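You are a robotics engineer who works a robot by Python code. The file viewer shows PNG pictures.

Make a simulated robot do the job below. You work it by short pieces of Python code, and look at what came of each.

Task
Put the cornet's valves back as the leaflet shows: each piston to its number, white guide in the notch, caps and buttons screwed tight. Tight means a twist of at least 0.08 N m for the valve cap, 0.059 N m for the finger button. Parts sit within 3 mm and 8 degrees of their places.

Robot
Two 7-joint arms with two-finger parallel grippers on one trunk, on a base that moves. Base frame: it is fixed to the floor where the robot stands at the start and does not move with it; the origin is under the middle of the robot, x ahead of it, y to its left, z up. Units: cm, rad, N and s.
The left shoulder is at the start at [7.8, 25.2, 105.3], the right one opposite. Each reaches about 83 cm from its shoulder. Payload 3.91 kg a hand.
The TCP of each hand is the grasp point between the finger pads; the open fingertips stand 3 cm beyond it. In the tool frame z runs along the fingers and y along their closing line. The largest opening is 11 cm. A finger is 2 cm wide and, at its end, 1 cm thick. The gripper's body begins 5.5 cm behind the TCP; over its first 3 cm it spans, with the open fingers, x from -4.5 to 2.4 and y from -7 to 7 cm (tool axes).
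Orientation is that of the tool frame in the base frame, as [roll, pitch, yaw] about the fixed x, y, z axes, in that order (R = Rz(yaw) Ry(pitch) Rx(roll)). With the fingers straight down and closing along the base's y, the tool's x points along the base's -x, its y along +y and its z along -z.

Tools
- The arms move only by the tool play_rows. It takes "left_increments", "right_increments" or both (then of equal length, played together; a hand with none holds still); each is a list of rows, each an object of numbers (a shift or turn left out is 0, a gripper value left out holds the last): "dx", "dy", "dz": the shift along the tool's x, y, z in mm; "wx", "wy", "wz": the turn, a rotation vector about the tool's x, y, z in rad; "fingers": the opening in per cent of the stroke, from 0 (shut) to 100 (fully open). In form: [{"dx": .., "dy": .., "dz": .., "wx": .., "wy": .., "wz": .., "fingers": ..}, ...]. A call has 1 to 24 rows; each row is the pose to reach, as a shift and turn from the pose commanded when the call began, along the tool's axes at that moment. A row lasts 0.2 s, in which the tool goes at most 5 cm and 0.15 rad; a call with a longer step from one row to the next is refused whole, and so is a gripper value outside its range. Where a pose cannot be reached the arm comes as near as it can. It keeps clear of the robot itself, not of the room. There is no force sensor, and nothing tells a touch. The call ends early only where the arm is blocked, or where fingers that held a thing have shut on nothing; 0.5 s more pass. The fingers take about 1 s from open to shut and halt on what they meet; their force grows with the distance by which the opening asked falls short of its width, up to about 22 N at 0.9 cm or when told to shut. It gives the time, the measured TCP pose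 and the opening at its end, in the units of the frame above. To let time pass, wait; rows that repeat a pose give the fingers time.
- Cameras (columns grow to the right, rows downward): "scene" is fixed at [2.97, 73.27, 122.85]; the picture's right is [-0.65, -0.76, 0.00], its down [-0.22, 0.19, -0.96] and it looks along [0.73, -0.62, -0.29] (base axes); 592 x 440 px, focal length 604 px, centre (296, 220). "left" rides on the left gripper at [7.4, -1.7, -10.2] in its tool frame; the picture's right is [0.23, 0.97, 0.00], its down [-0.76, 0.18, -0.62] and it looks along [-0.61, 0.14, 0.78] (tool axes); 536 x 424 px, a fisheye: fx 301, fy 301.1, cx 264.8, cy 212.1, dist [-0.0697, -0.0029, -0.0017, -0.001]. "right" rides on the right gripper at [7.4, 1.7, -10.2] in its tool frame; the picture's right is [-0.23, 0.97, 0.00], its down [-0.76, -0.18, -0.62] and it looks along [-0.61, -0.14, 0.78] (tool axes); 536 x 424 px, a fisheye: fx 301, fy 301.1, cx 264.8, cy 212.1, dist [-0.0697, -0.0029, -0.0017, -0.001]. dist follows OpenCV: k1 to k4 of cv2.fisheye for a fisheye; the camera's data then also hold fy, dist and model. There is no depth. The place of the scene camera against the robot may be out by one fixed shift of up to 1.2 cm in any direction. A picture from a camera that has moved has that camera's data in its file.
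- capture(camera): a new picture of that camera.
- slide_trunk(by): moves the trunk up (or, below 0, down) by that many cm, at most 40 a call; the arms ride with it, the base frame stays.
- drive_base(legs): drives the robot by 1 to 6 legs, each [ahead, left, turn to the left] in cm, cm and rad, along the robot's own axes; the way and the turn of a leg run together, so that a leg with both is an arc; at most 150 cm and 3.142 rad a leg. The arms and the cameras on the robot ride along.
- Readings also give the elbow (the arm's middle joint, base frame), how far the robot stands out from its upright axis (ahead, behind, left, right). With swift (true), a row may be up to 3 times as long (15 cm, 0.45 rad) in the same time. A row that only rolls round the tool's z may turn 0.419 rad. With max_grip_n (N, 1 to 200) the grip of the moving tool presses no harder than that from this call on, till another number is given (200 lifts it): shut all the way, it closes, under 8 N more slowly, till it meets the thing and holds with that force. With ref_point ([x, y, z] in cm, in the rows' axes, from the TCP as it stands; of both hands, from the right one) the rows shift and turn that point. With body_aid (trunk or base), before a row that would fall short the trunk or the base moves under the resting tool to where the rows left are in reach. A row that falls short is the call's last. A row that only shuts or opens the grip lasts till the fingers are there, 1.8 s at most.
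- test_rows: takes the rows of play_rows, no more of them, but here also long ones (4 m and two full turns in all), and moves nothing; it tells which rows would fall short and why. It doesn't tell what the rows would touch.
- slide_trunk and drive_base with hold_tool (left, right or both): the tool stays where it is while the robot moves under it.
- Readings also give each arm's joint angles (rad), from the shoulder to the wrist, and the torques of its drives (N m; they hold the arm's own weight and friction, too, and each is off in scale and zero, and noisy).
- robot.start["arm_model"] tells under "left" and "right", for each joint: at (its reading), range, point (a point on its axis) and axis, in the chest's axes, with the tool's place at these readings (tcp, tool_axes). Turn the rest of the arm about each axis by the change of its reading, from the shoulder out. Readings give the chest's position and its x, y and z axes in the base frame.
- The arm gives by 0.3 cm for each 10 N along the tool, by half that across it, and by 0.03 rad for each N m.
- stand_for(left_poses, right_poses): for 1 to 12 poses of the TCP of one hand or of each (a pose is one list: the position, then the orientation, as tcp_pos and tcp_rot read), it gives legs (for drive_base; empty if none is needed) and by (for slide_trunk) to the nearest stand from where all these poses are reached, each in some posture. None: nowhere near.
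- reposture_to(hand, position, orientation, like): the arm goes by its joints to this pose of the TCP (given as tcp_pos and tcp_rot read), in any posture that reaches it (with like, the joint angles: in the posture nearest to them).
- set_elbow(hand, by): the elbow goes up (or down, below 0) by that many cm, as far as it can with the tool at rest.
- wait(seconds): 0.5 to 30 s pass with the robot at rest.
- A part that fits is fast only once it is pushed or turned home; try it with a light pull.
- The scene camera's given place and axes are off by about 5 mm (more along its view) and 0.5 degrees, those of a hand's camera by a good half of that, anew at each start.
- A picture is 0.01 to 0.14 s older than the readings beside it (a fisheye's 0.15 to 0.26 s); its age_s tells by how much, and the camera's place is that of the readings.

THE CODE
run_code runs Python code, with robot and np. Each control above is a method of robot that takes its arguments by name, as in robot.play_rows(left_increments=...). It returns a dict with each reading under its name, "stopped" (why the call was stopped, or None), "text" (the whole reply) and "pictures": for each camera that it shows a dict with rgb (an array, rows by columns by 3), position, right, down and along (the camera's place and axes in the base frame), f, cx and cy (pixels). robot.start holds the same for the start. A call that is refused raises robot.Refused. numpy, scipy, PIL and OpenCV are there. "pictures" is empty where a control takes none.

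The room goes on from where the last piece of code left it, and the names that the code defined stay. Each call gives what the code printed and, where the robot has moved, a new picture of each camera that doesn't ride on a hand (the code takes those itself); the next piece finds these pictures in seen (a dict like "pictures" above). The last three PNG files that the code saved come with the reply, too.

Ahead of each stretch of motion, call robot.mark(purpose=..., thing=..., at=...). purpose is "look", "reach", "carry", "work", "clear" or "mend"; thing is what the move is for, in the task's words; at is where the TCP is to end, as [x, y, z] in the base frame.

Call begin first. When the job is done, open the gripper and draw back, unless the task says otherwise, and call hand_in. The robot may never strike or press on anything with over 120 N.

Request:
begin()

```text
The code runs in /workdir/runs/start0.
clock: 0.0
left_tcp_pos: [45.55, 33.44, 117.44]
left_tcp_rot: [-3.141, 0.0, -3.141]
left_finger_gap: 11.02
left_joint angles: [0.208, 2.379, 0.77, 1.566, 2.328, -1.768, 0.534]
left_joint torques: [12.3, 8.51, 4.96, -3.79, -0.22, 0.02, 0.05]
left_elbow: [18.62, 46.5, 128.35]
right_tcp_pos: [35.04, -10.11, 111.85]
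right_tcp_rot: [3.141, 0.001, -3.141]
right_finger_gap: 11.0
right_joint angles: [2.463, 0.447, -1.063, 1.97, -1.004, 2.011, -1.41]
right_joint torques: [10.51, -0.62, 3.84, -2.63, 0.15, -0.3, -0.32]
right_elbow: [36.94, -37.05, 116.21]
trunk travel left (down, up): [-31.5, 19.9]
robot x, y, heading: [0.43, 0.08, -0.001]
stands out: [50.7, 31.3, 54.8, 44.4]
chest position: [6.15, 0.13, 106.36]
chest axes: [[0.8405, 0.0, -0.5417], [0.0, 1.0, 0.0], [0.5417, 0.0, 0.8405]]
at 0 s; pictures: scene
```

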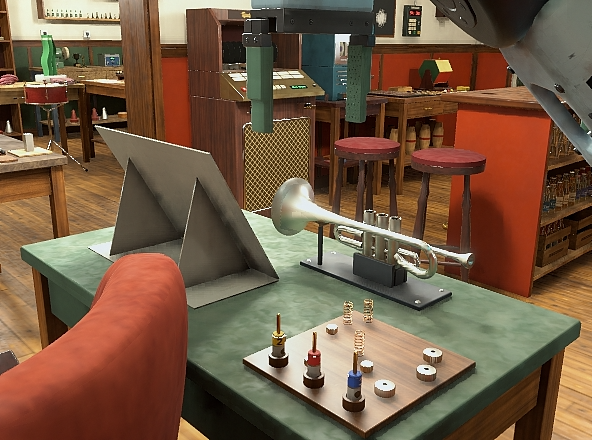

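```python
from PIL import Image
import cv2, json
print(robot.start.keys())
print(robot.start['text'])
print(robot.start['arm_model'])
P={}
for c in ['scene','left','right']:
    r=robot.capture(camera=c)
    p=r['pictures'][c]
    P[c]=p
    print(c,{k:v for k,v in p.items() if k!='rgb'})
    im=Image.fromarray(p['rgb']); im=im.resize((im.width*2,im.height*2),Image.LANCZOS); im.save(f'{c}0.png')
print(r.keys())
```

```text
dict_keys(['stopped', 'text', 'clock', 'left_tcp_pos', 'left_tcp_rot', 'left_finger_gap', 'left_joint angles', 'left_joint torques', 'left_elbow', 'right_tcp_pos', 'right_tcp_rot', 'right_finger_gap', 'right_joint angles', 'right_joint torques', 'right_elbow', 'trunk travel left (down, up)', 'robot x, y, heading', 'stands out', 'chest position', 'chest axes', 'pictures', 'arm_model'])
clock: 0.0
left_tcp_pos: [45.55, 33.44, 117.44]
left_tcp_rot: [-3.141, 0.0, -3.141]
left_finger_gap: 11.02
left_joint angles: [0.208, 2.379, 0.77, 1.566, 2.328, -1.768, 0.534]
left_joint torques: [12.3, 8.51, 4.96, -3.79, -0.22, 0.02, 0.05]
left_elbow: [18.62, 46.5, 128.35]
right_tcp_pos: [35.04, -10.11, 111.85]
right_tcp_rot: [3.141, 0.001, -3.141]
right_finger_gap: 11.0
right_joint angles: [2.463, 0.447, -1.063, 1.97, -1.004, 2.011, -1.41]
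right_joint torques: [10.51, -0.62, 3.84, -2.63, 0.15, -0.3, -0.32]
right_elbow: [36.94, -37.05, 116.21]
trunk travel left (down, up): [-31.5, 19.9]
robot x, y, heading: [0.43, 0.08, -0.001]
stands out: [50.7, 31.3, 54.8, 44.4]
chest position: [6.15, 0.13, 106.36]
chest axes: [[0.8405, 0.0, -0.5417], [0.0, 1.0, 0.0], [0.5417, 0.0, 0.8405]]
{'left': {'at': [0.20787, 2.37819, 0.76882, 1.56608, 2.32862, -1.76802, 0.53442], 'range': [[-1.15192, 2.96706], [-0.40143, 2.56563], [-2.56563, 2.56563], [0.03491, 2.51327], [-2.86234, 2.86234], [-2.00713, 2.00713], [-3.00197, 3.00197]], 'point': [[2.0, 18.2, 0.0], [2.0, 25.2, 0.0], [0.51, 32.1, 7.06], [-1.15, 46.7, 25.38], [4.32, 43.88, 33.61], [16.93, 33.45, 46.6], [19.91, 33.45, 41.98]], 'axis': [[0.0, -1.0, 0.0], [0.9785, 0.0, 0.2064], [0.1491, -0.6913, -0.707], [0.7829, 0.5193, -0.3427], [-0.6033, 0.4991, -0.622], [-0.4277, -0.8608, -0.2759], [-0.5419, -0.0001, 0.8405]], 'slides': [False, False, False, False, False, False, False], 'tcp': [27.22, 33.45, 30.64], 'tool_axes': [[-0.8405, -0.0004, -0.5419], [-0.0004, 1.0, -0.0002], [0.5419, 0.0001, -0.8405]]}, 'right': {'at': [2.46249, 0.4468, -1.06238, 1.97083, -1.00356, 2.00992, -1.41058], 'range': [[-1.15192, 2.96706], [-0.40143, 2.56563], [-2.56563, 2.56563], [0.03491, 2.51327], [-2.86234, 2.86234], [-2.00713, 2.00713], [-3.00197, 3.00197]], 'point': [[2.0, -18.2, 0.0], [2.0, -25.2, 0.0], [7.66, -29.51, 7.01], [20.43, -37.21, 25.15], [18.38, -28.7, 30.53], [11.04, -10.03, 36.36], [14.02, -10.03, 31.73]], 'axis': [[0.0, -1.0, 0.0], [0.7781, 0.0, -0.6282], [0.5665, -0.432, 0.7017], [-0.8118, -0.439, 0.3851], [-0.3511, 0.8939, 0.2788], [-0.8297, -0.159, -0.535], [0.542, -0.0006, -0.8404]], 'slides': [False, False, False, False, False, False, False], 'tcp': [21.34, -10.04, 20.39], 'tool_axes':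 [[-0.8404, 0.0005, -0.542], [0.0008, 1.0, -0.0002], [0.542, -0.0006, -0.8404]]}}
scene {'position': array([  2.97,  73.27, 122.85]), 'right': array([-0.6516, -0.7586,  0.    ]), 'down': array([-0.2187,  0.1878, -0.9576]), 'along': array([ 0.7264, -0.6239, -0.2882]), 'f': 604.4, 'cx': 296.0, 'cy': 220.0, 'age_s': 0.09}
left {'position': array([ 38.26,  31.88, 127.51]), 'right': array([-2.281e-01,  9.736e-01,  5.000e-04]), 'down': array([0.7617, 0.1783, 0.6228]), 'along': array([ 0.6063,  0.1424, -0.7824]), 'f': 301.0, 'cx': 264.8, 'cy': 212.1, 'fy': 301.1, 'dist': array([-0.0697, -0.0029, -0.0017, -0.001 ]), 'model': 'fisheye', 'age_s': 0.168}
right {'position': array([ 27.57,  -8.28, 122.22]), 'right': array([ 2.270e-01,  9.739e-01, -3.000e-04]), 'down': array([ 0.7611, -0.1773,  0.624 ]), 'along': array([ 0.6076, -0.1418, -0.7815]), 'f': 301.0, 'cx': 264.8, 'cy': 212.1, 'fy': 301.1, 'dist': array([-0.0697, -0.0029, -0.0017, -0.001 ]), 'model': 'fisheye', 'age_s': 0.193}
dict_keys(['stopped', 'text', 'taken', 'pictures'])
at 0 s; pictures: scene0.png, left0.png, right0.png
```

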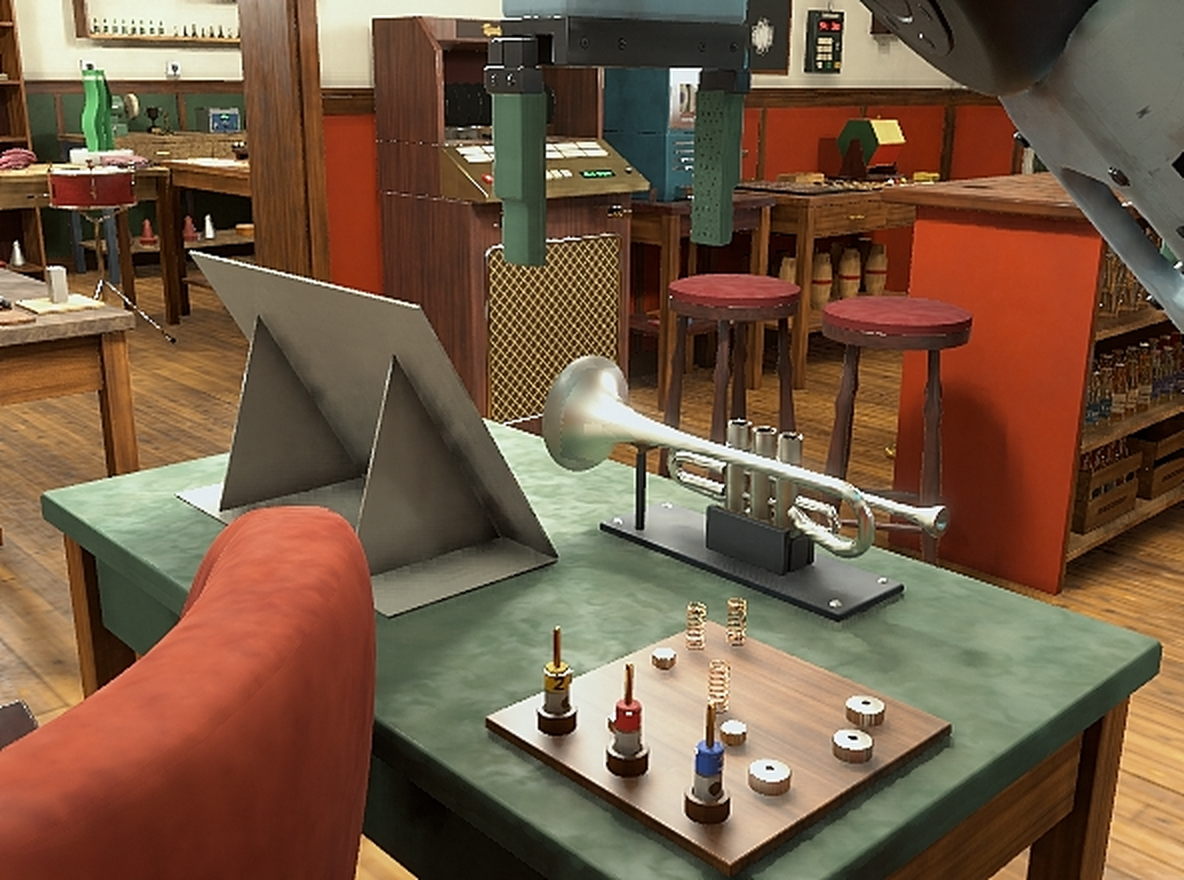

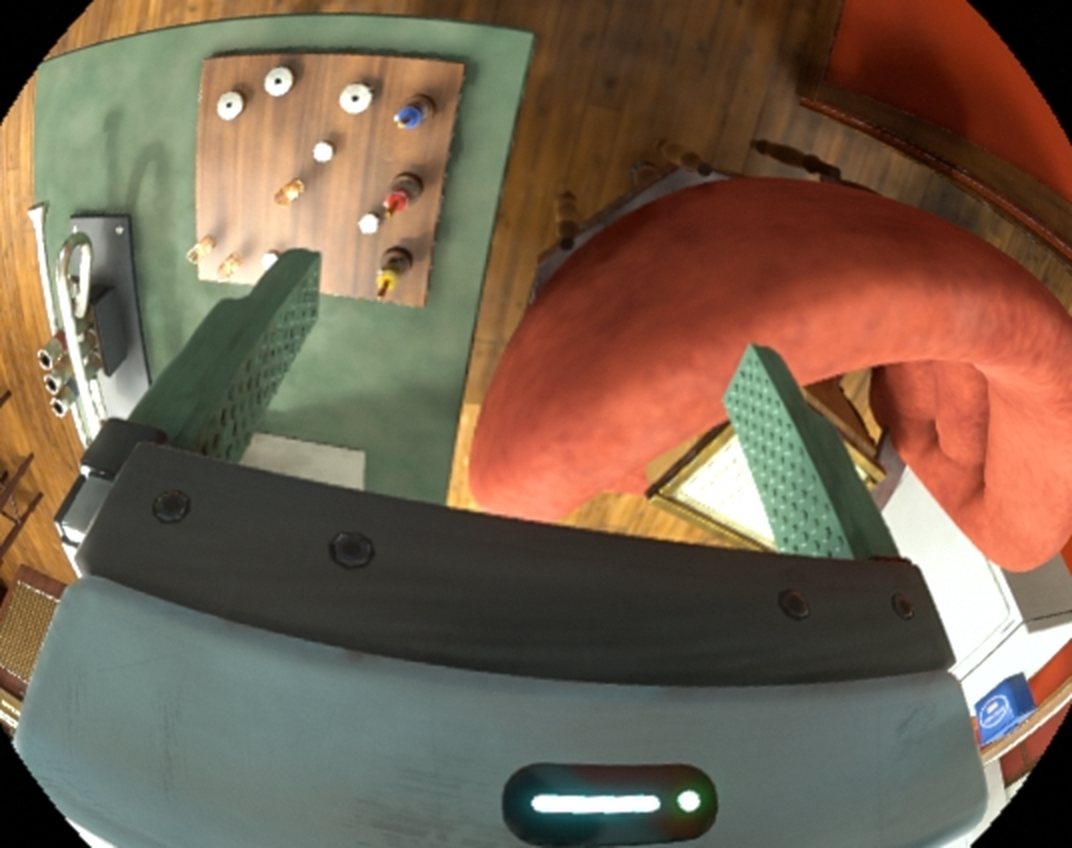

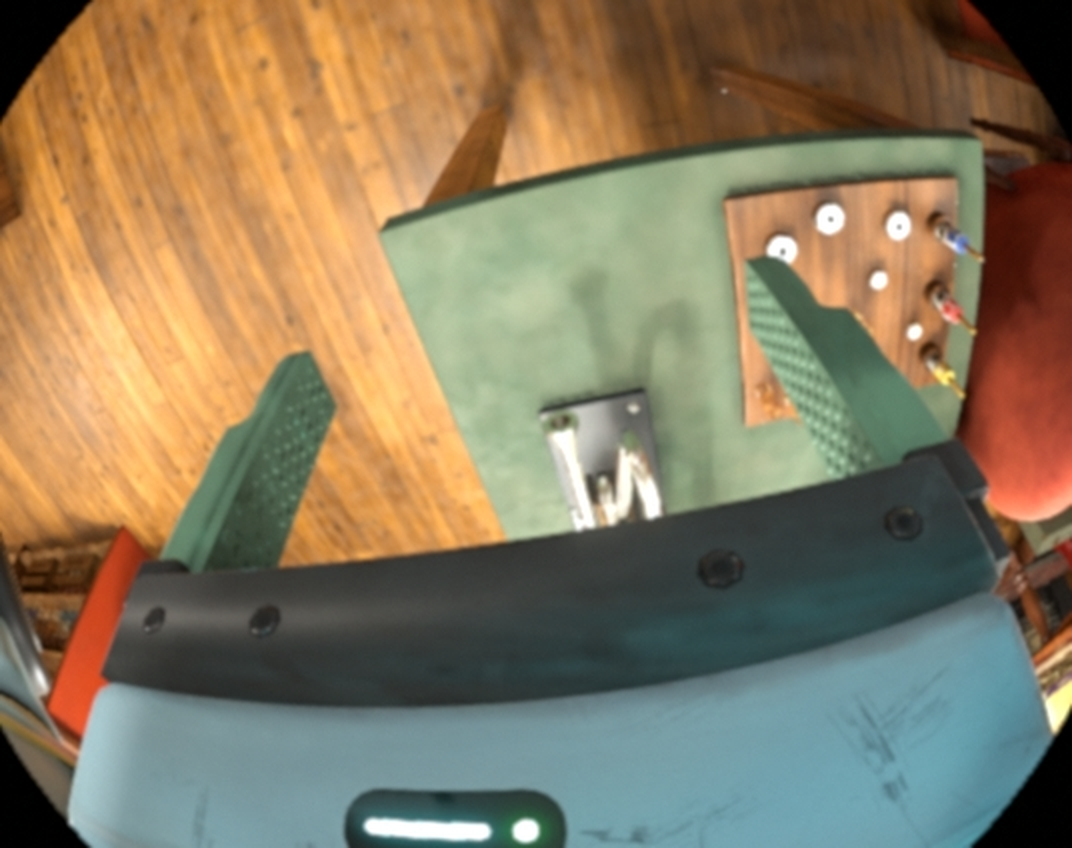

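```python
from scipy.spatial.transform import Rotation as Rot
def ray(p,u,v):
    if p.get('model')=='fisheye':
        x=(u-p['cx'])/p['f']; y=(v-p['cy'])/p['fy']
        td=np.hypot(x,y); k=p['dist']; t=td
        for _ in range(20):
            f=t*(1+k[0]*t**2+k[1]*t**4+k[2]*t**6+k[3]*t**8)-td
            df=1+3*k[0]*t**2+5*k[1]*t**4+7*k[2]*t**6+9*k[3]*t**8
            t-=f/df
        s=np.sin(t)/max(td,1e-9)
        d=np.array([x*s,y*s,np.cos(t)])
    else:
        d=np.array([(u-p['cx'])/p['f'],(v-p['cy'])/p['f'],1.]); d/=np.linalg.norm(d)
    return np.array(p['position'],float), d[0]*np.array(p['right'])+d[1]*np.array(p['down'])+d[2]*np.array(p['along'])
def proj(p,X):
    X=np.asarray(X,float); D=X-np.array(p['position'])
    x=D@np.array(p['right']);y=D@np.array(p['down']);z=D@np.array(p['along'])
    if p.get('model')=='fisheye':
        r=np.hypot(x,y); t=np.arctan2(r,z);k=p['dist']
        td=t*(1+k[0]*t**2+k[1]*t**4+k[2]*t**6+k[3]*t**8)
        s=td/np.maximum(r,1e-9)
        return np.stack([p['cx']+p['f']*x*s,p['cy']+p['fy']*y*s],-1)
    return np.stack([p['cx']+p['f']*x/z,p['cy']+p['f']*y/z],-1)
def tri(obs):
    A=np.zeros((3,3));b=np.zeros(3)
    for p,u,v in obs:
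        o,d=ray(p,u,v); d=d/np.linalg.norm(d);M=np.eye(3)-np.outer(d,d);A+=M;b+=M@o
    X=np.linalg.solve(A,b)
    return X,[np.round(proj(p,X)-[u,v],1) for p,u,v in obs]
def onz(p,u,v,z):
    o,d=ray(p,u,v); return o+d*(z-o[2])/d[2]
def crop(p,x0,y0,x1,y1,s,name,grid=True):
    im=np.ascontiguousarray(p['rgb'][y0:y1,x0:x1]); im=cv2.resize(im,None,fx=s,fy=s,interpolation=cv2.INTER_CUBIC)
    if grid:
        st=10 if s>=5 else 20
        for x in range((x0+st-1)//st*st,x1,st):
            X=int((x-x0+.5)*s); cv2.line(im,(X,0),(X,8),(255,255,0),1); cv2.putText(im,str(x),(X-12,20),0,.4,(255,255,0),1)
        for y in range((y0+st-1)//st*st,y1,st):
            Y=int((y-y0+.5)*s); cv2.line(im,(0,Y),(8,Y),(255,255,0),1); cv2.putText(im,str(y),(10,Y+4),0,.4,(255,255,0),1)
    if name: Image.fromarray(im).save(name)
    return im
S,L,Rr=P['scene'],P['left'],P['right']
h=lambda x:(x-0.5)/2
def T2(*o): 
    X,e=tri([(p,h(u),h(v)) for p,u,v in o]); return np.round(X,2),e
print('capA',T2((S,769,769),(L,356,97),(Rr,899,226)))
print('capB',T2((S,853,739),(L,278,81),(Rr,830,218)))
print('capC',T2((S,866,705),(L,229,105),(Rr,783,250)))
print('btn',T2((S,734,727),(L,323,151),(Rr,879,280)))
print('board corners',T2((S,951,724),(L,204,60),(Rr,725,200)),T2((S,731,866),(L,464,64),(Rr,957,178)),T2((S,486,720),(L,425,305)),T2((S,712,620),(L,198,280),(Rr,746,425)))
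print('casings',T2((S,791,436),(L,45,359)),T2((S,765,429),(L,51,384)),T2((S,739,423),(L,58,408)))
print('table corner',T2((S,1162,645),(Rr,383,232),(L,38,66)))
crop(S,230,280,490,440,4,'a.png');crop(S,260,165,490,320,5,'b.png');crop(L,80,10,250,170,6,'c.png');
```

```text
capA (array([46.52, 19.82, 80.16]), [array([7. , 2.5]), array([1., 4.]), array([1.3, 0.8])])
capB (array([45.43, 12.58, 80.05]), [array([6.8, 2.2]), array([0.9, 3.2]), array([1.5, 1.3])])
capC (array([47.78,  8.04, 80.02]), [array([6.5, 1.7]), array([1. , 3.4]), array([1.4, 0.9])])
btn (array([51.56, 17.69, 80.17]), [array([6.4, 2.3]), array([1.2, 4. ]), array([1. , 0.5])])
board corners (array([43.45,  3.85, 78.76]), [array([6.7, 2.1]), array([0.3, 2.9]), array([2.1, 1.5])]) (array([42.46, 27.81, 79.05]), [array([6.7, 2.1]), array([1.5, 3.1]), array([0.7, 1. ])]) (array([65.21, 28.72, 78.93]), [array([5.5, 1.9]), array([2.2, 3.8])]) (array([66.32,  4.52, 78.78]), [array([4.9, 2. ]), array([1.1, 3.2]), array([0.9, 0.5])])
casings (array([68.63, -7.39, 92.53]), [array([ 4.9, -0.4]), array([2.7, 2.8])]) (array([71.75, -7.54, 92.41]), [array([ 5. , -0.2]), array([2.7, 3. ])]) (array([75.03, -7.72, 92.18]), [array([5.1, 0.1]), array([2.7, 3.1])])
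table corner (array([ 40.74, -23.09,  77.52]), [array([6.5, 0.2]), array([2.1, 1. ]), array([0.4, 2. ])])
at 0 s; pictures: a.png, b.png, c.png
```

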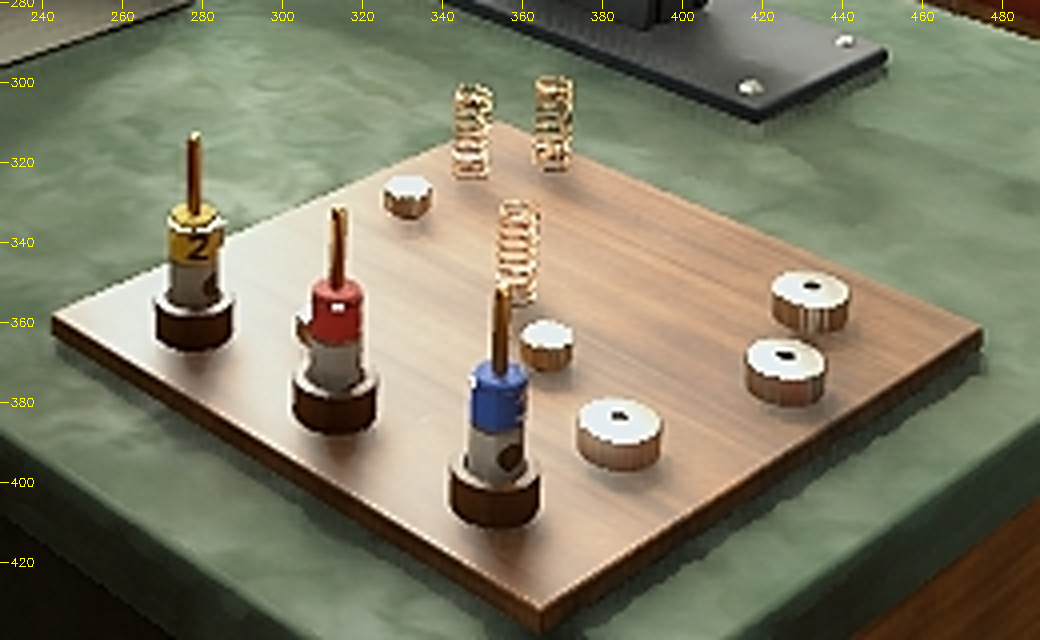

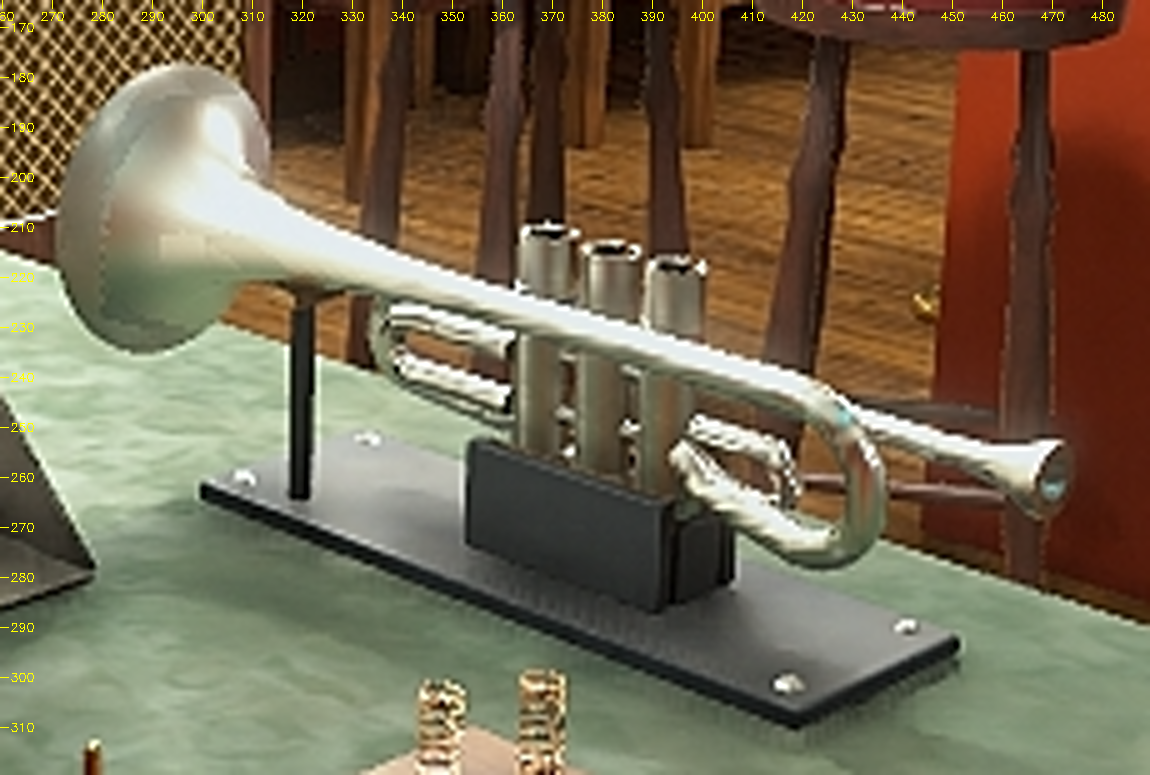

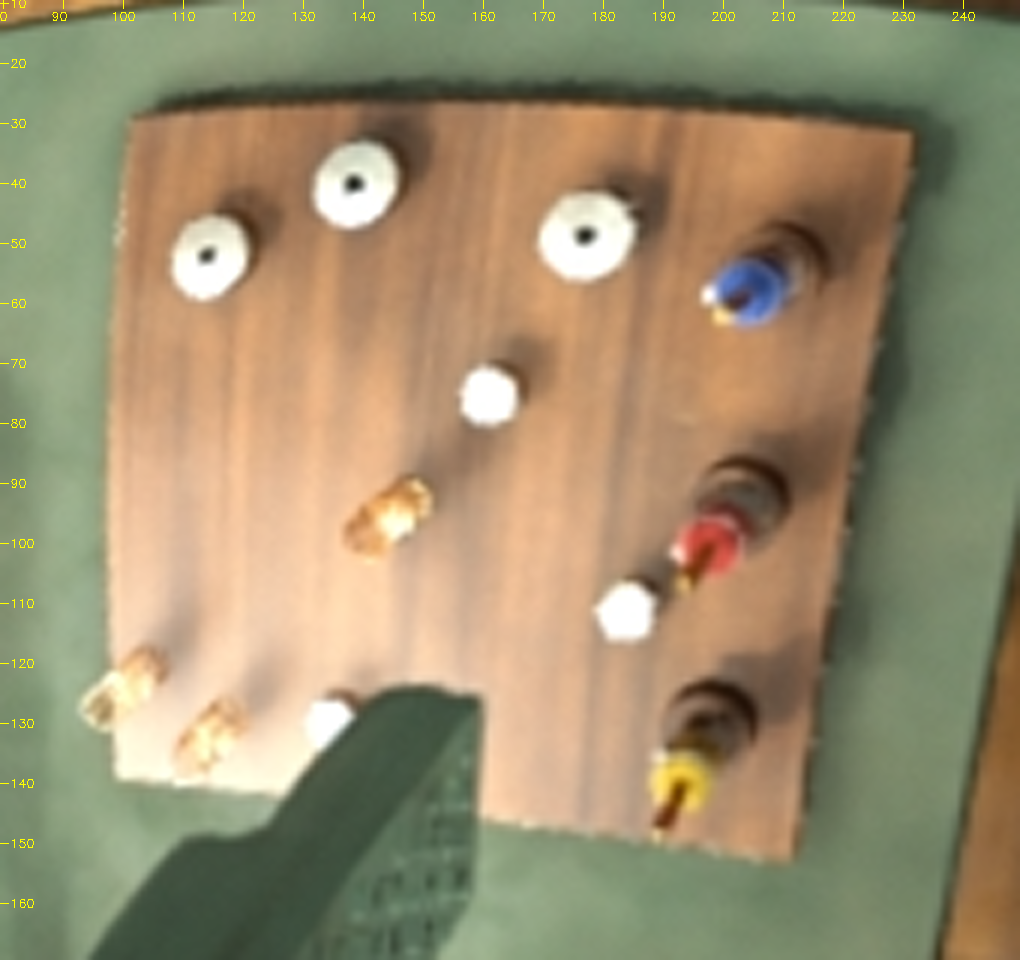

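```python
# scene camera shift estimate from left+right hand cams
pts=[((769,769),(356,97),(899,226)),((853,739),(278,81),(830,218)),((866,705),(229,105),(783,250)),((734,727),(323,151),(879,280)),((951,724),(204,60),(725,200)),((731,866),(464,64),(957,178)),((712,620),(198,280),(746,425))]
for s,l,r_ in pts:
    X,e=T2((L,*l),(Rr,*r_)); print(X,e,proj(S,X)-[h(s[0]),h(s[1])])
S2=dict(S); S2['position']=S['position']+1.2*S['right']+0.4*S['down']
for n,(u,v) in dict(front_near=(556,560),back_near=(388,616),back_far=(177,494),tab1=(41,494),tab2=(1162,645)).items():
    print(n,onz(S2,h(u),h(v),77.8))
for n,(u,v) in dict(topnear=(419,306),topfar=(191,251),belltop=(595,355)).items():
    o,d=ray(S2,h(u),h(v)); print(n,[np.round(o+d*(x-o[0])/d[0],1) for x in (75,80,95,100,105,110)])
down=[np.pi,0,np.pi]
def Ryaw(a): return [np.pi,0,np.pi+a]
for hand in ['left','right']:
    poses=[[75,-7.7,105]+down,[75,-7.7,95]+down,[68,-7.7,95]+down,[46,25,88]+down,[45,12,82]+down,[62,26,88]+down]
    print(hand,robot.stand_for(**{hand+'_poses':poses})['text'])
```

```text
[46.05 19.48 80.27] [array([-0.7,  1.3]), array([ 0.2, -1.3])] [11.5436456   2.28934863]
[44.98 12.29 80.13] [array([-0.4,  0.8]), array([ 0.1, -0.9])] [10.89066855  2.22885331]
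[47.28  7.76 80.22] [array([-0.5,  0.9]), array([ 0.1, -1.1])] [10.71968289  1.0957227 ]
[51.05 17.35 80.36] [array([-0.7,  1.3]), array([ 0.2, -1.4])] [10.94683984  1.63874426]
[43.01  3.59 78.71] [array([-0.4,  0.8]), array([ 0.1, -1. ])] [10.47067361  3.01342692]
[42.06 27.46 79.26] [array([-0.4,  0.6]), array([ 0.1, -0.6])] [11.41163686  0.97347945]
[65.69  4.29 79.01] [array([-0.5,  0.9]), array([ 0.1, -1. ])] [8.67114551 1.65755567]
front_near [86.61876533  4.48609614 77.8       ]
back_near [86.25135409 23.47418959 77.8       ]
back_far [129.20354084  24.49087791  77.8       ]
tab1 [139.10895107  36.02286717  77.8       ]
tab2 [ 40.04185975 -21.77264608  77.8       ]
topnear [array([ 75. ,  26.2, 106.8]), array([ 80. ,  23. , 105.7]), array([ 95. ,  13.5, 102.5]), array([100. ,  10.3, 101.4]), array([105. ,   7.1, 100.3]), array([110. ,   3.9,  99.3])]
topfar [array([ 75. ,  42.5, 112.2]), array([ 80. ,  40.4, 111.5]), array([ 95. ,  34.3, 109.3]), array([100. ,  32.2, 108.6]), array([105. ,  30.2, 107.9]), array([110. ,  28.1, 107.2])]
belltop [array([ 75. ,   9.6, 100.8]), array([80. ,  5.2, 99.3]), array([95. , -7.7, 94.8]), array([100. , -12. ,  93.3]), array([105. , -16.3,  91.8]), array([110. , -20.6,  90.3])]
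left legs: [[7.5, -15.0, 0.0], [0.0, 0.0, -0.524]]
by: 10.0
right legs: [[15.0, 7.5, 0.0], [0.0, 0.0, 0.262]]
by: 0.0
at 0 s; pictures: scene
```

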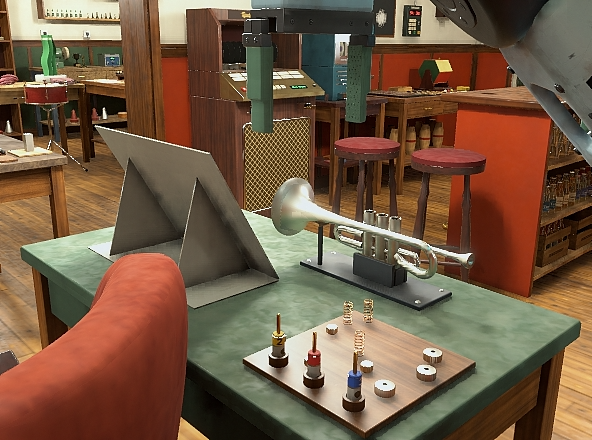

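```python
print('counter',onz(S2,h(1060),h(592),0),onz(S2,h(1180),h(520),0),'stool',onz(S2,h(932),h(565),0))
print('leg R foot',onz(Rr,h(500),h(100),0),'leg L',onz(Rr,h(715),h(72),0))
for u in (100,200,265,330,400,470):
    print(u,onz(Rr,u,1,0).round(1),onz(Rr,u,1,30).round(1))
# floor top view from right cam
xs=np.arange(120,-30,-0.25);ys=np.arange(60,-130,-0.25)
G=np.stack(list(np.meshgrid(xs,ys,indexing='ij'))+[np.zeros((len(xs),len(ys)))],-1)
uv=proj(Rr,G).astype(np.float32)
im=cv2.remap(Rr['rgb'],uv[...,0],uv[...,1],cv2.INTER_LINEAR)
for x in range(-20,120,20): cv2.putText(im,str(x),(0,int((120-x)*4)),0,.4,(0,255,255),1)
for y in range(-120,60,20): cv2.putText(im,str(y),(int((60-y)*4),590),0,.4,(0,255,255),1)
Image.fromarray(im).save('a.png')
AM=robot.start['arm_model']
def fk(hand,q):
    m=AM[hand];R=np.eye(3);t=np.zeros(3);pts=[]
    for i in range(7):
        p=np.array(m['point'][i]);a=np.array(m['axis'][i]);a=a/np.linalg.norm(a)
        pts.append(R@p+t)
        Ri=Rot.from_rotvec(a*(q[i]-m['at'][i])).as_matrix()
        t=R@(p-Ri@p)+t;R=R@Ri
    return R@np.array(m['tcp'])+t, R@np.array(m['tool_axes']).T, pts
CA=np.array(robot.start['chest axes']).T; CP=np.array(robot.start['chest position'])
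p,R,pts=fk('left',robot.start['left_joint angles']);print(CA@p+CP,(CA@R).round(3),[ (CA@x+CP).round(1) for x in pts])
c2=robot.capture(camera='left')['pictures']['left']; print(np.abs(c2['rgb'].astype(int)-L['rgb']).mean())
c2=robot.capture(camera='scene')['pictures']['scene']; print(np.abs(c2['rgb'].astype(int)-S['rgb']).mean())
print([m for m in dir(robot) if not m.startswith('_')])
```

```text
counter [ 136.19837634 -195.69413517    0.        ] [ 1.39963095e+02 -2.69406045e+02  1.42108547e-14] stool [ 167.00396576 -186.41664144    0.        ]
leg R foot [ 40.81989156 -17.53762452   0.        ] leg L [41.82819498 26.94989156  0.        ]
100 [ -8.6 -73.8   0. ] [  0.3 -57.7  30. ]
200 [ 13.5 -31.2   0. ] [ 16.9 -25.5  30. ]
265 [21.  -6.7  0. ] [22.6 -7.1 30. ]
330 [25.1 18.6  0. ] [25.7 12.  30. ]
400 [25.5 50.2  0. ] [26.  35.8 30. ]
470 [19.6 93.8 -0. ] [21.5 68.8 30. ]
[ 45.6310059   33.54433132 117.40892488] [[-1.     0.001  0.001]
 [ 0.001  1.     0.001]
 [-0.001  0.001 -1.   ]] [array([  7.8,  18.3, 105.3]), array([  7.8,  25.3, 105.3]), array([ 10.4,  32.2, 112. ]), array([ 18.9,  46.8, 128.3]), array([ 28. ,  44. , 132.3]), array([ 45.6,  33.5, 136.4]), array([ 45.6,  33.5, 130.9])]
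9.517933621984417
0.7934147215397216
['Refused', 'start']
at 0 s; pictures: a.png
```

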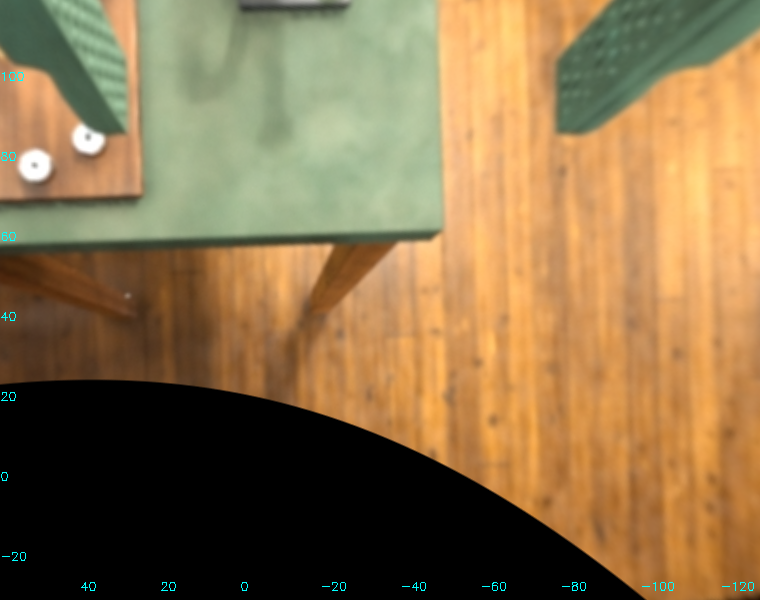

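```python
from scipy.optimize import least_squares
def Rdown(yaw): return Rot.from_euler('xyz',[np.pi,0,np.pi+yaw]).as_matrix()
def ik(hand,pos,R,cp,ca,q0):
    rg=np.array(AM[hand]['range']);mid=rg.mean(1);hw=(rg[:,1]-rg[:,0])/2
    def f(q):
        p,Rq,_=fk(hand,q)
        return np.r_[(ca@p+cp-pos),30*Rot.from_matrix((ca@Rq).T@R).as_rotvec(),0.1*((q-mid)/hw)**4]
    s=least_squares(f,np.clip(q0,rg[:,0]+.01,rg[:,1]-.01),bounds=(rg[:,0],rg[:,1]))
    return s.x,np.linalg.norm(s.fun[:6]),np.min(hw-np.abs(s.x-mid))
for (bx,by,bh,dz) in [(12,-22,0,0),(12,-22,0,8),(10,-22,0,8),(12,-15,-.2,8),(14,-28,0,8)]:
    Rz=Rot.from_euler('z',bh).as_matrix();cp=Rz@np.array([5.72,0,106.36+dz])+[bx,by,0];ca=Rz@CA
    print((bx,by,bh,dz))
    for pos in [[75,-7.7,105],[75,-7.7,95],[68,-7.7,95],[46,25,88],[45,12,82],[62,26,88],[62,26,100],[47,8,82]]:
        q,e,m=ik('left',np.array(pos),Rdown(0),cp,ca,np.array(robot.start['left_joint angles']))
        print('   ',pos,q.round(2),round(e,2),round(m,2),(ca@fk('left',q)[2][3]+cp).round(0))
```

```text
(12, -22, 0, 0)
    [75, -7.7, 105] [-0.67  2.57  1.57  1.41  1.81 -1.66  0.86] 7.23 0.0 [ 47.  19. 115.]
    [75, -7.7, 95] [-0.84  2.57  1.57  1.45  1.68 -1.57  0.88] 5.73 0.0 [ 49.  19. 110.]
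    [68, -7.7, 95] [-0.82  2.57  1.57  1.6   1.72 -1.63  1.03] 1.89 0.0 [ 48.  19. 111.]
    [46, 25, 88] [-0.47  1.41  1.16  2.2   1.57 -1.71  0.48] 0.0 0.3 [ 18.  36. 103.]
    [45, 12, 82] [ 0.02  1.91  0.25  2.45  1.51 -1.15  1.03] 0.0 0.06 [ 28.  34. 114.]
    [62, 26, 88] [-0.26  2.01  0.62  1.63  1.86 -1.31  0.32] 0.0 0.55 [ 33.  33. 114.]
    [62, 26, 100] [-0.01  2.1   0.58  1.54  2.01 -1.52  0.25] 0.0 0.46 [ 32.  31. 119.]
    [47, 8, 82] [-0.29  2.02  0.59  2.42  1.53 -1.14  1.16] 0.0 0.09 [ 33.  32. 114.]
(12, -22, 0, 8)
    [75, -7.7, 105] [-0.8   2.57  1.57  1.45  1.71 -1.59  0.88] 5.94 0.0 [ 48.  19. 119.]
    [75, -7.7, 95] [-0.99  2.57  1.57  1.47  1.57 -1.48  0.89] 5.33 0.0 [ 49.  19. 114.]
    [68, -7.7, 95] [-0.98  2.57  1.57  1.62  1.58 -1.55  1.04] 1.51 0.0 [ 49.  19. 114.]
    [46, 25, 88] [-0.38  1.39  0.81  2.18  1.4  -1.51  0.47] 0.0 0.33 [ 17.  36. 109.]
    [45, 12, 82] [-0.37  1.97  0.34  2.37  1.26 -0.97  1.15] 0.0 0.14 [ 32.  33. 119.]
    [62, 26, 88] [-0.44  2.03  0.6   1.61  1.82 -1.12  0.33] 0.0 0.53 [ 35.  32. 120.]
    [62, 26, 100] [-0.16  2.03  0.61  1.61  1.9  -1.39  0.3 ] 0.0 0.54 [ 32.  32. 124.]
    [47, 8, 82] [-0.54  2.11  0.55  2.34  1.28 -0.97  1.28] 0.0 0.17 [ 37.  31. 119.]
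(10, -22, 0, 8)
    [75, -7.7, 105] [-0.81  2.57  1.57  1.41  1.7  -1.57  0.84] 7.15 0.0 [ 46.  19. 119.]
    [75, -7.7, 95] [-0.99  2.57  1.57  1.43  1.57 -1.46  0.86] 6.54 0.0 [ 47.  19. 114.]
    [68, -7.7, 95] [-0.98  2.57  1.57  1.57  1.58 -1.53  1.  ] 2.53 0.0 [ 47.  19. 114.]
    [46, 25, 88] [-0.28  1.46  0.7   2.12  1.42 -1.48  0.48] 0.0 0.39 [ 18.  36. 110.]
    [45, 12, 82] [-0.41  2.01  0.41  2.31  1.31 -0.96  1.12] 0.0 0.2 [ 32.  33. 119.]
    [62, 26, 88] [-0.51  2.08  0.66  1.52  1.85 -1.12  0.29] 0.0 0.48 [ 34.  31. 120.]
    [62, 26, 100] [-0.26  2.07  0.7   1.53  1.91 -1.4   0.28] 0.0 0.5 [ 32.  32. 123.]
    [47, 8, 82] [-0.57  2.14  0.59  2.27  1.34 -0.96  1.23] 0.0 0.24 [ 36.  30. 119.]
(12, -15, -0.2, 8)
    [75, -7.7, 105] [-0.8   2.57  1.57  1.39  1.72 -1.69  1.02] 1.21 0.0 [ 56.  18. 119.]
    [75, -7.7, 95] [-0.98  2.57  1.57  1.41  1.58 -1.57  1.03] 0.53 0.0 [ 56.  18. 114.]
    [68, -7.7, 95] [-0.75  2.51  1.25  1.71  1.75 -1.38  1.23] 0.0 0.06 [ 55.  20. 119.]
    [46, 25, 88] [-0.6   1.1   1.04  2.42  1.33 -1.6   0.63] 0.0 0.09 [ 19.  41. 107.]
    [45, 12, 82] [-0.25  2.01  0.1   2.51  1.1  -0.89  1.52] 1.05 0.0 [ 43.  35. 121.]
    [62, 26, 88] [ 0.13  1.81  0.07  1.9   1.67 -1.15  0.57] 0.0 0.61 [ 37.  39. 119.]
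    [62, 26, 100] [ 0.5   1.95 -0.05  1.9   1.89 -1.34  0.5 ] 0.0 0.61 [ 34.  38. 125.]
    [47, 8, 82] [-0.51  2.06  0.45  2.5   1.12 -0.99  1.63] 0.0 0.01 [ 46.  33. 119.]
(14, -28, 0, 8)
    [75, -7.7, 105] [-0.8   2.57  1.57  1.36  1.71 -1.69  0.79] 1.32 0.0 [ 50.  13. 119.]
    [75, -7.7, 95] [-0.98  2.57  1.57  1.38  1.58 -1.57  0.8 ] 0.63 0.0 [ 51.  13. 114.]
    [68, -7.7, 95] [-0.73  2.47  1.22  1.7   1.76 -1.37  0.97] 0.0 0.09 [ 49.  16. 120.]
    [46, 25, 88] [-0.49  1.26  0.98  2.08  1.39 -1.55  0.25] 0.0 0.43 [ 16.  30. 108.]
    [45, 12, 82] [-0.22  1.47  0.36  2.34  1.21 -1.32  0.77] 0.0 0.17 [ 22.  30. 110.]
    [62, 26, 88] [-0.35  1.94  0.51  1.54  1.83 -1.14  0.16] 0.0 0.62 [ 34.  28. 119.]
    [62, 26, 100] [-0.01  1.97  0.42  1.54  1.91 -1.39  0.14] 0.0 0.59 [ 32.  27. 124.]
    [47, 8, 82] [-0.28  1.91  0.26  2.35  1.28 -0.98  1.06] 0.0 0.17 [ 32.  28. 119.]
at 0 s; pictures: none, as the robot has not moved
```

```python
import time
t=time.time()
ims=[robot.capture(camera='left')['pictures']['left']['rgb'].astype(float) for i in range(5)]
print(time.time()-t,[i.mean().round(1) for i in ims],[np.abs(ims[i]-ims[i+1]).mean().round(2) for i in range(4)])
print(robot.capture(camera='left')['text'])
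crop({'rgb':np.mean(ims,0).astype(np.uint8)},10,95,90,225,8,'a.png');
crop(S,260,305,400,420,8,'b.png');
```

```text
5.281716823577881 [np.float64(95.9), np.float64(103.3), np.float64(92.5), np.float64(97.8), np.float64(92.7)] [np.float64(7.38), np.float64(10.77), np.float64(5.29), np.float64(5.07)]
taken
at 0 s; pictures: a.png, b.png
```

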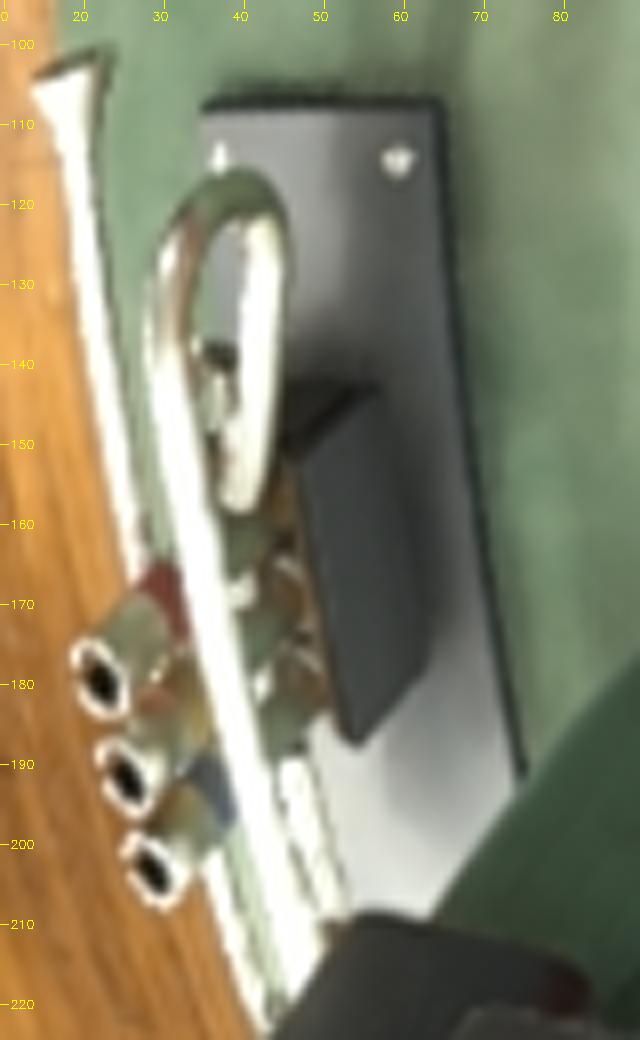

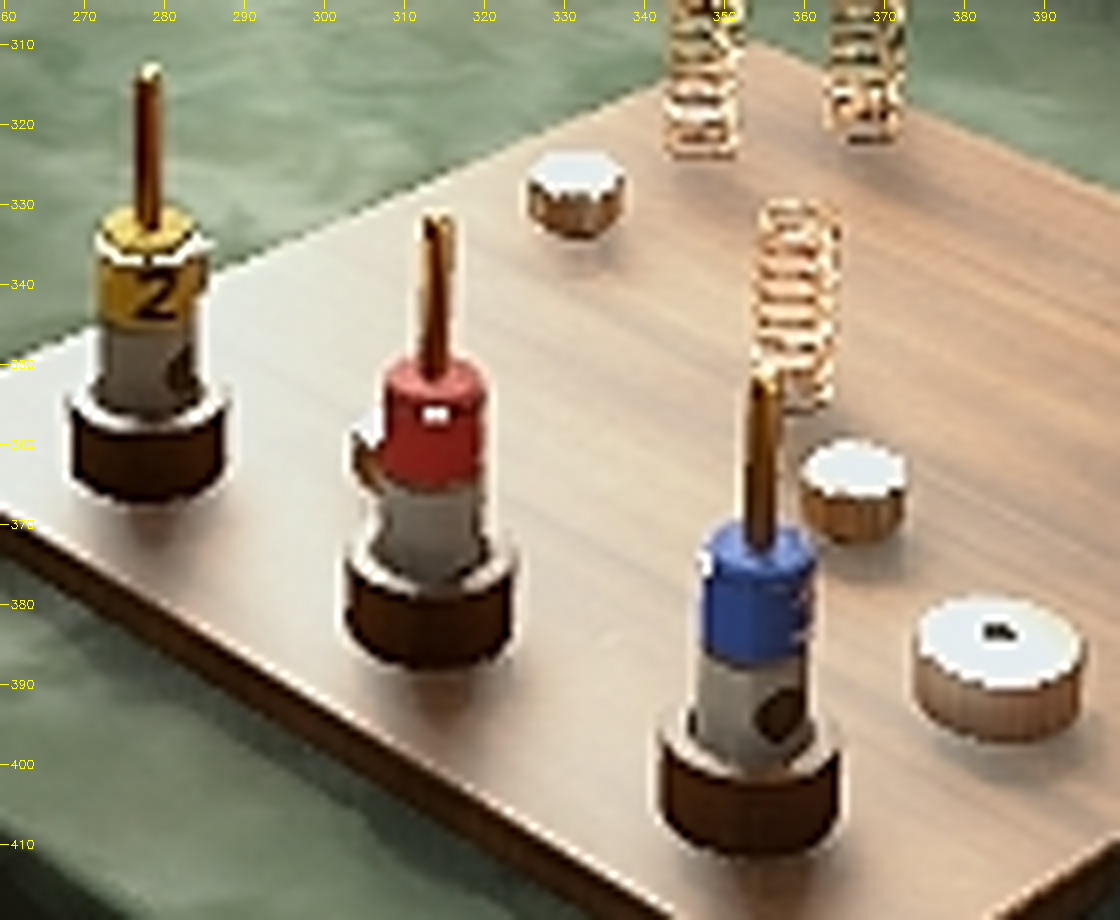

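```python
qA=np.array(robot.start['left_joint angles'])
qB=qA.copy(); qB[0]=2.3;qB[1]=0.6;qB[2]=-1.5
POS=[[75,-7.7,105],[75,-7.7,95],[68,-7.7,95],[46,25,88],[45,12,82],[62,26,88],[62,26,100],[47,8,82],[64,6,84]]
for (bx,by,bh,dz,q0) in [(12,-22,0,0,qB),(12,-22,0,8,qB),(10,-25,0,8,qB),(7.5,-15,-.52,8,qA),(5,-22,-.45,8,qA),(5,-22,-.45,0,qA),(7,-26,-.3,8,qA)]:
    Rz=Rot.from_euler('z',bh).as_matrix();cp=Rz@np.array([5.72,0,106.36+dz])+[bx,by,0];ca=Rz@CA
    print((bx,by,bh,dz))
    for pos in POS:
        q,e,m=ik('left',np.array(pos),Rdown(0),cp,ca,q0)
        print('   ',pos,q.round(2),round(e,2),round(m,2),(ca@fk('left',q)[2][3]+cp).round(0))
```

```text
(12, -22, 0, 0)
    [75, -7.7, 105] [ 2.54  0.27 -1.73  0.95  1.91 -1.75  0.68] 0.0 0.26 [ 50.   9. 117.]
    [75, -7.7, 95] [ 2.37  0.34 -1.7   1.13  1.79 -1.61  0.77] 0.0 0.4 [ 51.  12. 112.]
    [68, -7.7, 95] [ 2.4   0.5  -1.68  1.52  1.79 -1.59  1.01] 0.0 0.41 [ 49.  17. 113.]
    [46, 25, 88] [ 0.92  1.94 -0.53  2.2   1.77 -1.25  0.44] 0.0 0.31 [ 18.  35. 116.]
    [45, 12, 82] [ 1.81  1.46 -1.4   2.45  1.43 -1.5   0.99] 0.0 0.06 [ 26.  36. 104.]
    [62, 26, 88] [ 2.18  1.27 -1.57  1.63  1.58 -1.61  0.36] 0.0 0.4 [ 32.  34. 106.]
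    [62, 26, 100] [ 2.5   1.2  -1.64  1.54  1.69 -1.85  0.35] 0.0 0.16 [ 33.  33. 110.]
    [47, 8, 82] [ 1.99  1.29 -1.57  2.42  1.43 -1.51  1.13] 0.0 0.09 [ 31.  34. 103.]
    [64, 6, 84] [ 2.16  0.91 -1.66  1.79  1.56 -1.49  0.88] 0.0 0.51 [ 42.  28. 105.]
(12, -22, 0, 8)
    [75, -7.7, 105] [ 2.4   0.33 -1.71  1.1   1.81 -1.64  0.76] 0.0 0.37 [ 51.  11. 121.]
    [75, -7.7, 95] [ 2.22  0.36 -1.69  1.17  1.67 -1.52  0.8 ] 0.0 0.49 [ 51.  12. 115.]
    [68, -7.7, 95] [ 2.24  0.52 -1.69  1.56  1.66 -1.5   1.03] 0.0 0.51 [ 50.  17. 116.]
    [46, 25, 88] [ 0.74  1.84 -0.57  2.18  1.58 -1.1   0.51] 0.0 0.33 [ 21.  36. 121.]
    [45, 12, 82] [ 1.51  1.4  -1.37  2.37  1.19 -1.35  1.  ] 0.0 0.14 [ 27.  36. 109.]
    [62, 26, 88] [ 1.95  1.25 -1.51  1.61  1.5  -1.45  0.36] 0.0 0.56 [ 32.  34. 111.]
    [62, 26, 100] [ 2.29  1.26 -1.59  1.61  1.62 -1.69  0.36] 0.0 0.32 [ 32.  34. 115.]
    [47, 8, 82] [ 1.69  1.25 -1.53  2.34  1.19 -1.39  1.12] 0.0 0.17 [ 31.  34. 107.]
    [64, 6, 84] [ 1.95  0.89 -1.62  1.74  1.42 -1.4   0.87] 0.0 0.61 [ 42.  27. 109.]
(10, -25, 0, 8)
    [75, -7.7, 105] [ 2.39  0.34 -1.72  0.99  1.8  -1.65  0.65] 0.0 0.36 [ 49.   8. 121.]
    [75, -7.7, 95] [ 2.21  0.37 -1.68  1.07  1.67 -1.53  0.69] 0.0 0.48 [ 49.  10. 115.]
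    [68, -7.7, 95] [ 2.24  0.55 -1.69  1.49  1.66 -1.51  0.93] 0.0 0.5 [ 47.  15. 116.]
    [46, 25, 88] [ 0.67  1.82 -0.49  2.05  1.63 -1.11  0.39] 0.0 0.46 [ 19.  33. 120.]
    [45, 12, 82] [ 1.48  1.43 -1.31  2.27  1.24 -1.33  0.87] 0.0 0.24 [ 24.  33. 109.]
    [62, 26, 88] [ 1.96  1.21 -1.51  1.45  1.52 -1.45  0.24] 0.0 0.56 [ 32.  30. 111.]
    [62, 26, 100] [ 2.3   1.21 -1.61  1.45  1.61 -1.68  0.24] 0.0 0.32 [ 32.  30. 115.]
    [47, 8, 82] [ 1.67  1.29 -1.48  2.25  1.24 -1.37  0.99] 0.0 0.26 [ 28.  31. 108.]
    [64, 6, 84] [ 1.95  0.9  -1.6   1.64  1.44 -1.4   0.75] 0.0 0.61 [ 40.  24. 109.]
(7.5, -15, -0.52, 8)
    [75, -7.7, 105] [-0.35  2.21  0.93  1.5   1.95 -1.5   0.96] 0.0 0.35 [ 55.  16. 125.]
    [75, -7.7, 95] [-0.52  2.19  0.88  1.56  1.86 -1.3   0.99] 0.0 0.37 [ 56.  16. 121.]
    [68, -7.7, 95] [-0.38  2.11  0.79  1.87  1.8  -1.27  1.2 ] 0.0 0.46 [ 55.  19. 122.]
    [46, 25, 88] [-0.74  0.63  1.28  2.36  1.33 -1.63  0.4 ] 0.0 0.15 [ 17.  34. 106.]
    [45, 12, 82] [-0.64  0.93  0.79  2.51  1.07 -1.48  0.93] 1.46 0.0 [ 26.  36. 105.]
    [62, 26, 88] [-0.57  1.11  1.14  1.88  1.38 -1.59  0.41] 0.0 0.42 [ 33.  35. 107.]
    [62, 26, 100] [-0.74  1.18  1.59  1.88  1.55 -1.84  0.43] 0.0 0.16 [ 34.  36. 111.]
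    [47, 8, 82] [-0.51  1.13  0.63  2.51  1.08 -1.47  1.15] 1.03 0.0 [ 33.  35. 105.]
    [64, 6, 84] [-0.01  1.8   0.11  2.03  1.54 -1.06  1.06] 0.0 0.49 [ 48.  28. 118.]
(5, -22, -0.45, 8)
    [75, -7.7, 105] [-0.39  2.23  0.93  1.35  1.95 -1.52  0.76] 0.0 0.34 [ 51.  11. 124.]
    [75, -7.7, 95] [-0.55  2.2   0.89  1.41  1.89 -1.31  0.79] 0.0 0.36 [ 52.  12. 121.]
    [68, -7.7, 95] [-0.38  2.09  0.76  1.75  1.83 -1.28  0.99] 0.0 0.47 [ 49.  15. 122.]
    [46, 25, 88] [-0.7   0.78  1.28  2.12  1.35 -1.62  0.24] 0.0 0.39 [ 15.  29. 106.]
    [45, 12, 82] [-0.59  0.9   0.88  2.38  1.14 -1.51  0.69] 0.0 0.13 [ 20.  29. 104.]
    [62, 26, 88] [-0.47  1.26  1.04  1.6   1.42 -1.55  0.2 ] 0.0 0.46 [ 31.  29. 108.]
    [62, 26, 100] [ 1.19  1.99 -0.86  1.6   1.91 -1.38  0.15] 0.0 0.57 [ 32.  28. 124.]
    [47, 8, 82] [-0.53  1.08  0.77  2.39  1.15 -1.48  0.88] 0.0 0.13 [ 25.  30. 105.]
    [64, 6, 84] [-0.09  1.8   0.2   1.84  1.62 -1.06  0.81] 0.0 0.67 [ 43.  23. 118.]
(5, -22, -0.45, 0)
    [75, -7.7, 105] [-0.28  2.3   0.93  1.22  2.02 -1.67  0.7 ] 0.0 0.26 [ 50.  10. 120.]
    [75, -7.7, 95] [-0.42  2.22  0.92  1.37  1.93 -1.48  0.77] 0.0 0.35 [ 51.  12. 116.]
    [68, -7.7, 95] [-0.22  2.11  0.78  1.71  1.93 -1.44  0.96] 0.0 0.45 [ 48.  16. 117.]
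    [46, 25, 88] [-0.81  0.82  1.57  2.14  1.54 -1.76  0.26] 0.0 0.25 [ 16.  30. 101.]
    [45, 12, 82] [-0.69  0.93  1.23  2.46  1.38 -1.65  0.73] 0.0 0.05 [20. 30. 99.]
    [62, 26, 88] [-0.59  1.29  1.35  1.61  1.47 -1.74  0.21] 0.0 0.27 [ 32.  29. 102.]
    [62, 26, 100] [ 1.07  2.08 -0.64  1.52  2.02 -1.52  0.11] 0.0 0.48 [ 31.  27. 119.]
    [47, 8, 82] [-0.63  1.09  1.14  2.47  1.39 -1.64  0.9 ] 0.0 0.04 [26. 30. 99.]
    [64, 6, 84] [ 0.32  1.85 -0.04  1.89  1.75 -1.21  0.77] 0.0 0.62 [ 41.  24. 113.]
(7, -26, -0.3, 8)
    [75, -7.7, 105] [-0.51  2.34  1.08  1.3   1.92 -1.55  0.71] 0.0 0.22 [ 50.  10. 124.]
    [75, -7.7, 95] [-0.66  2.32  1.03  1.36  1.86 -1.35  0.74] 0.0 0.24 [ 51.  10. 120.]
    [68, -7.7, 95] [-0.51  2.2   0.91  1.71  1.83 -1.29  0.93] 0.0 0.37 [ 48.  14. 122.]
    [46, 25, 88] [-0.64  0.96  1.22  2.04  1.36 -1.61  0.19] 0.0 0.4 [ 15.  28. 106.]
    [45, 12, 82] [-0.53  1.06  0.81  2.32  1.17 -1.48  0.65] 0.0 0.19 [ 19.  28. 105.]
    [62, 26, 88] [-0.27  1.45  0.75  1.51  1.5  -1.47  0.15] 0.0 0.54 [ 31.  28. 110.]
    [62, 26, 100] [-0.4   1.48  1.2   1.51  1.51 -1.8   0.15] 0.0 0.21 [ 32.  28. 112.]
    [47, 8, 82] [-0.44  1.23  0.67  2.33  1.18 -1.43  0.83] 0.0 0.18 [ 24.  28. 106.]
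    [64, 6, 84] [-0.37  1.95  0.43  1.79  1.7  -1.    0.73] 0.0 0.61 [ 43.  21. 119.]
at 0 s; pictures: none, as the robot has not moved
```

```python
LOG=[]
ST=dict(robot.start)
def upd(r):
    for k,v in r.items():
        if k not in('pictures',): ST[k]=v
    return r
def pose(hand): return np.array(ST[hand+'_tcp_pos'],float),Rot.from_euler('xyz',ST[hand+'_tcp_rot']).as_matrix()
def cap(c,tag=None,n=1):
    ps=[robot.capture(camera=c)['pictures'][c] for i in range(n)]
    p=dict(ps[-1])
    if n>1: p['rgb']=np.round(np.mean([q['rgb'].astype(float) for q in ps],0)).astype(np.uint8)
    p['cam']=c
    if c!='scene': p['tcp'],p['R']=pose(c); p['gap']=ST[c+'_finger_gap']
    if tag: PIC[tag]=p
    return p
PIC={}
cap('left','L0');cap('right','R0');cap('scene','S0',3)
robot.mark(purpose='reach',thing="the cornet's valves",at=[45.5,33.4,125.4])
r=upd(robot.slide_trunk(by=8));print(r['text'])
cap('left','L1');cap('right','R1')
```

```text
clock: 1.5
left_tcp_pos: [45.72, 33.52, 125.19]
left_tcp_rot: [-3.141, -0.005, 3.142]
left_finger_gap: 11.02
left_joint angles: [0.115, 2.436, 0.7, 1.508, 2.368, -1.738, 0.475]
left_joint torques: [13.0, 8.71, 4.7, -3.94, -0.13, -0.05, 0.05]
left_elbow: [18.15, 45.12, 137.1]
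right_tcp_pos: [35.1, -10.01, 119.88]
right_tcp_rot: [-3.141, -0.005, -3.142]
right_finger_gap: 11.0
right_joint angles: [2.377, 0.452, -1.093, 1.929, -1.023, 2.009, -1.464]
right_joint torques: [11.27, 0.03, 4.04, -2.12, 0.22, -0.17, -0.28]
right_elbow: [35.61, -37.08, 124.17]
trunk travel left (down, up): [-39.5, 11.9]
robot x, y, heading: [0.44, 0.08, -0.001]
stands out: [50.8, 29.3, 53.3, 44.5]
chest position: [4.71, 0.03, 113.87]
chest axes: [[0.8883, -0.0001, -0.4593], [0.0, 1.0, -0.0001], [0.4593, 0.0001, 0.8883]]
at 2 s; pictures: scene
```

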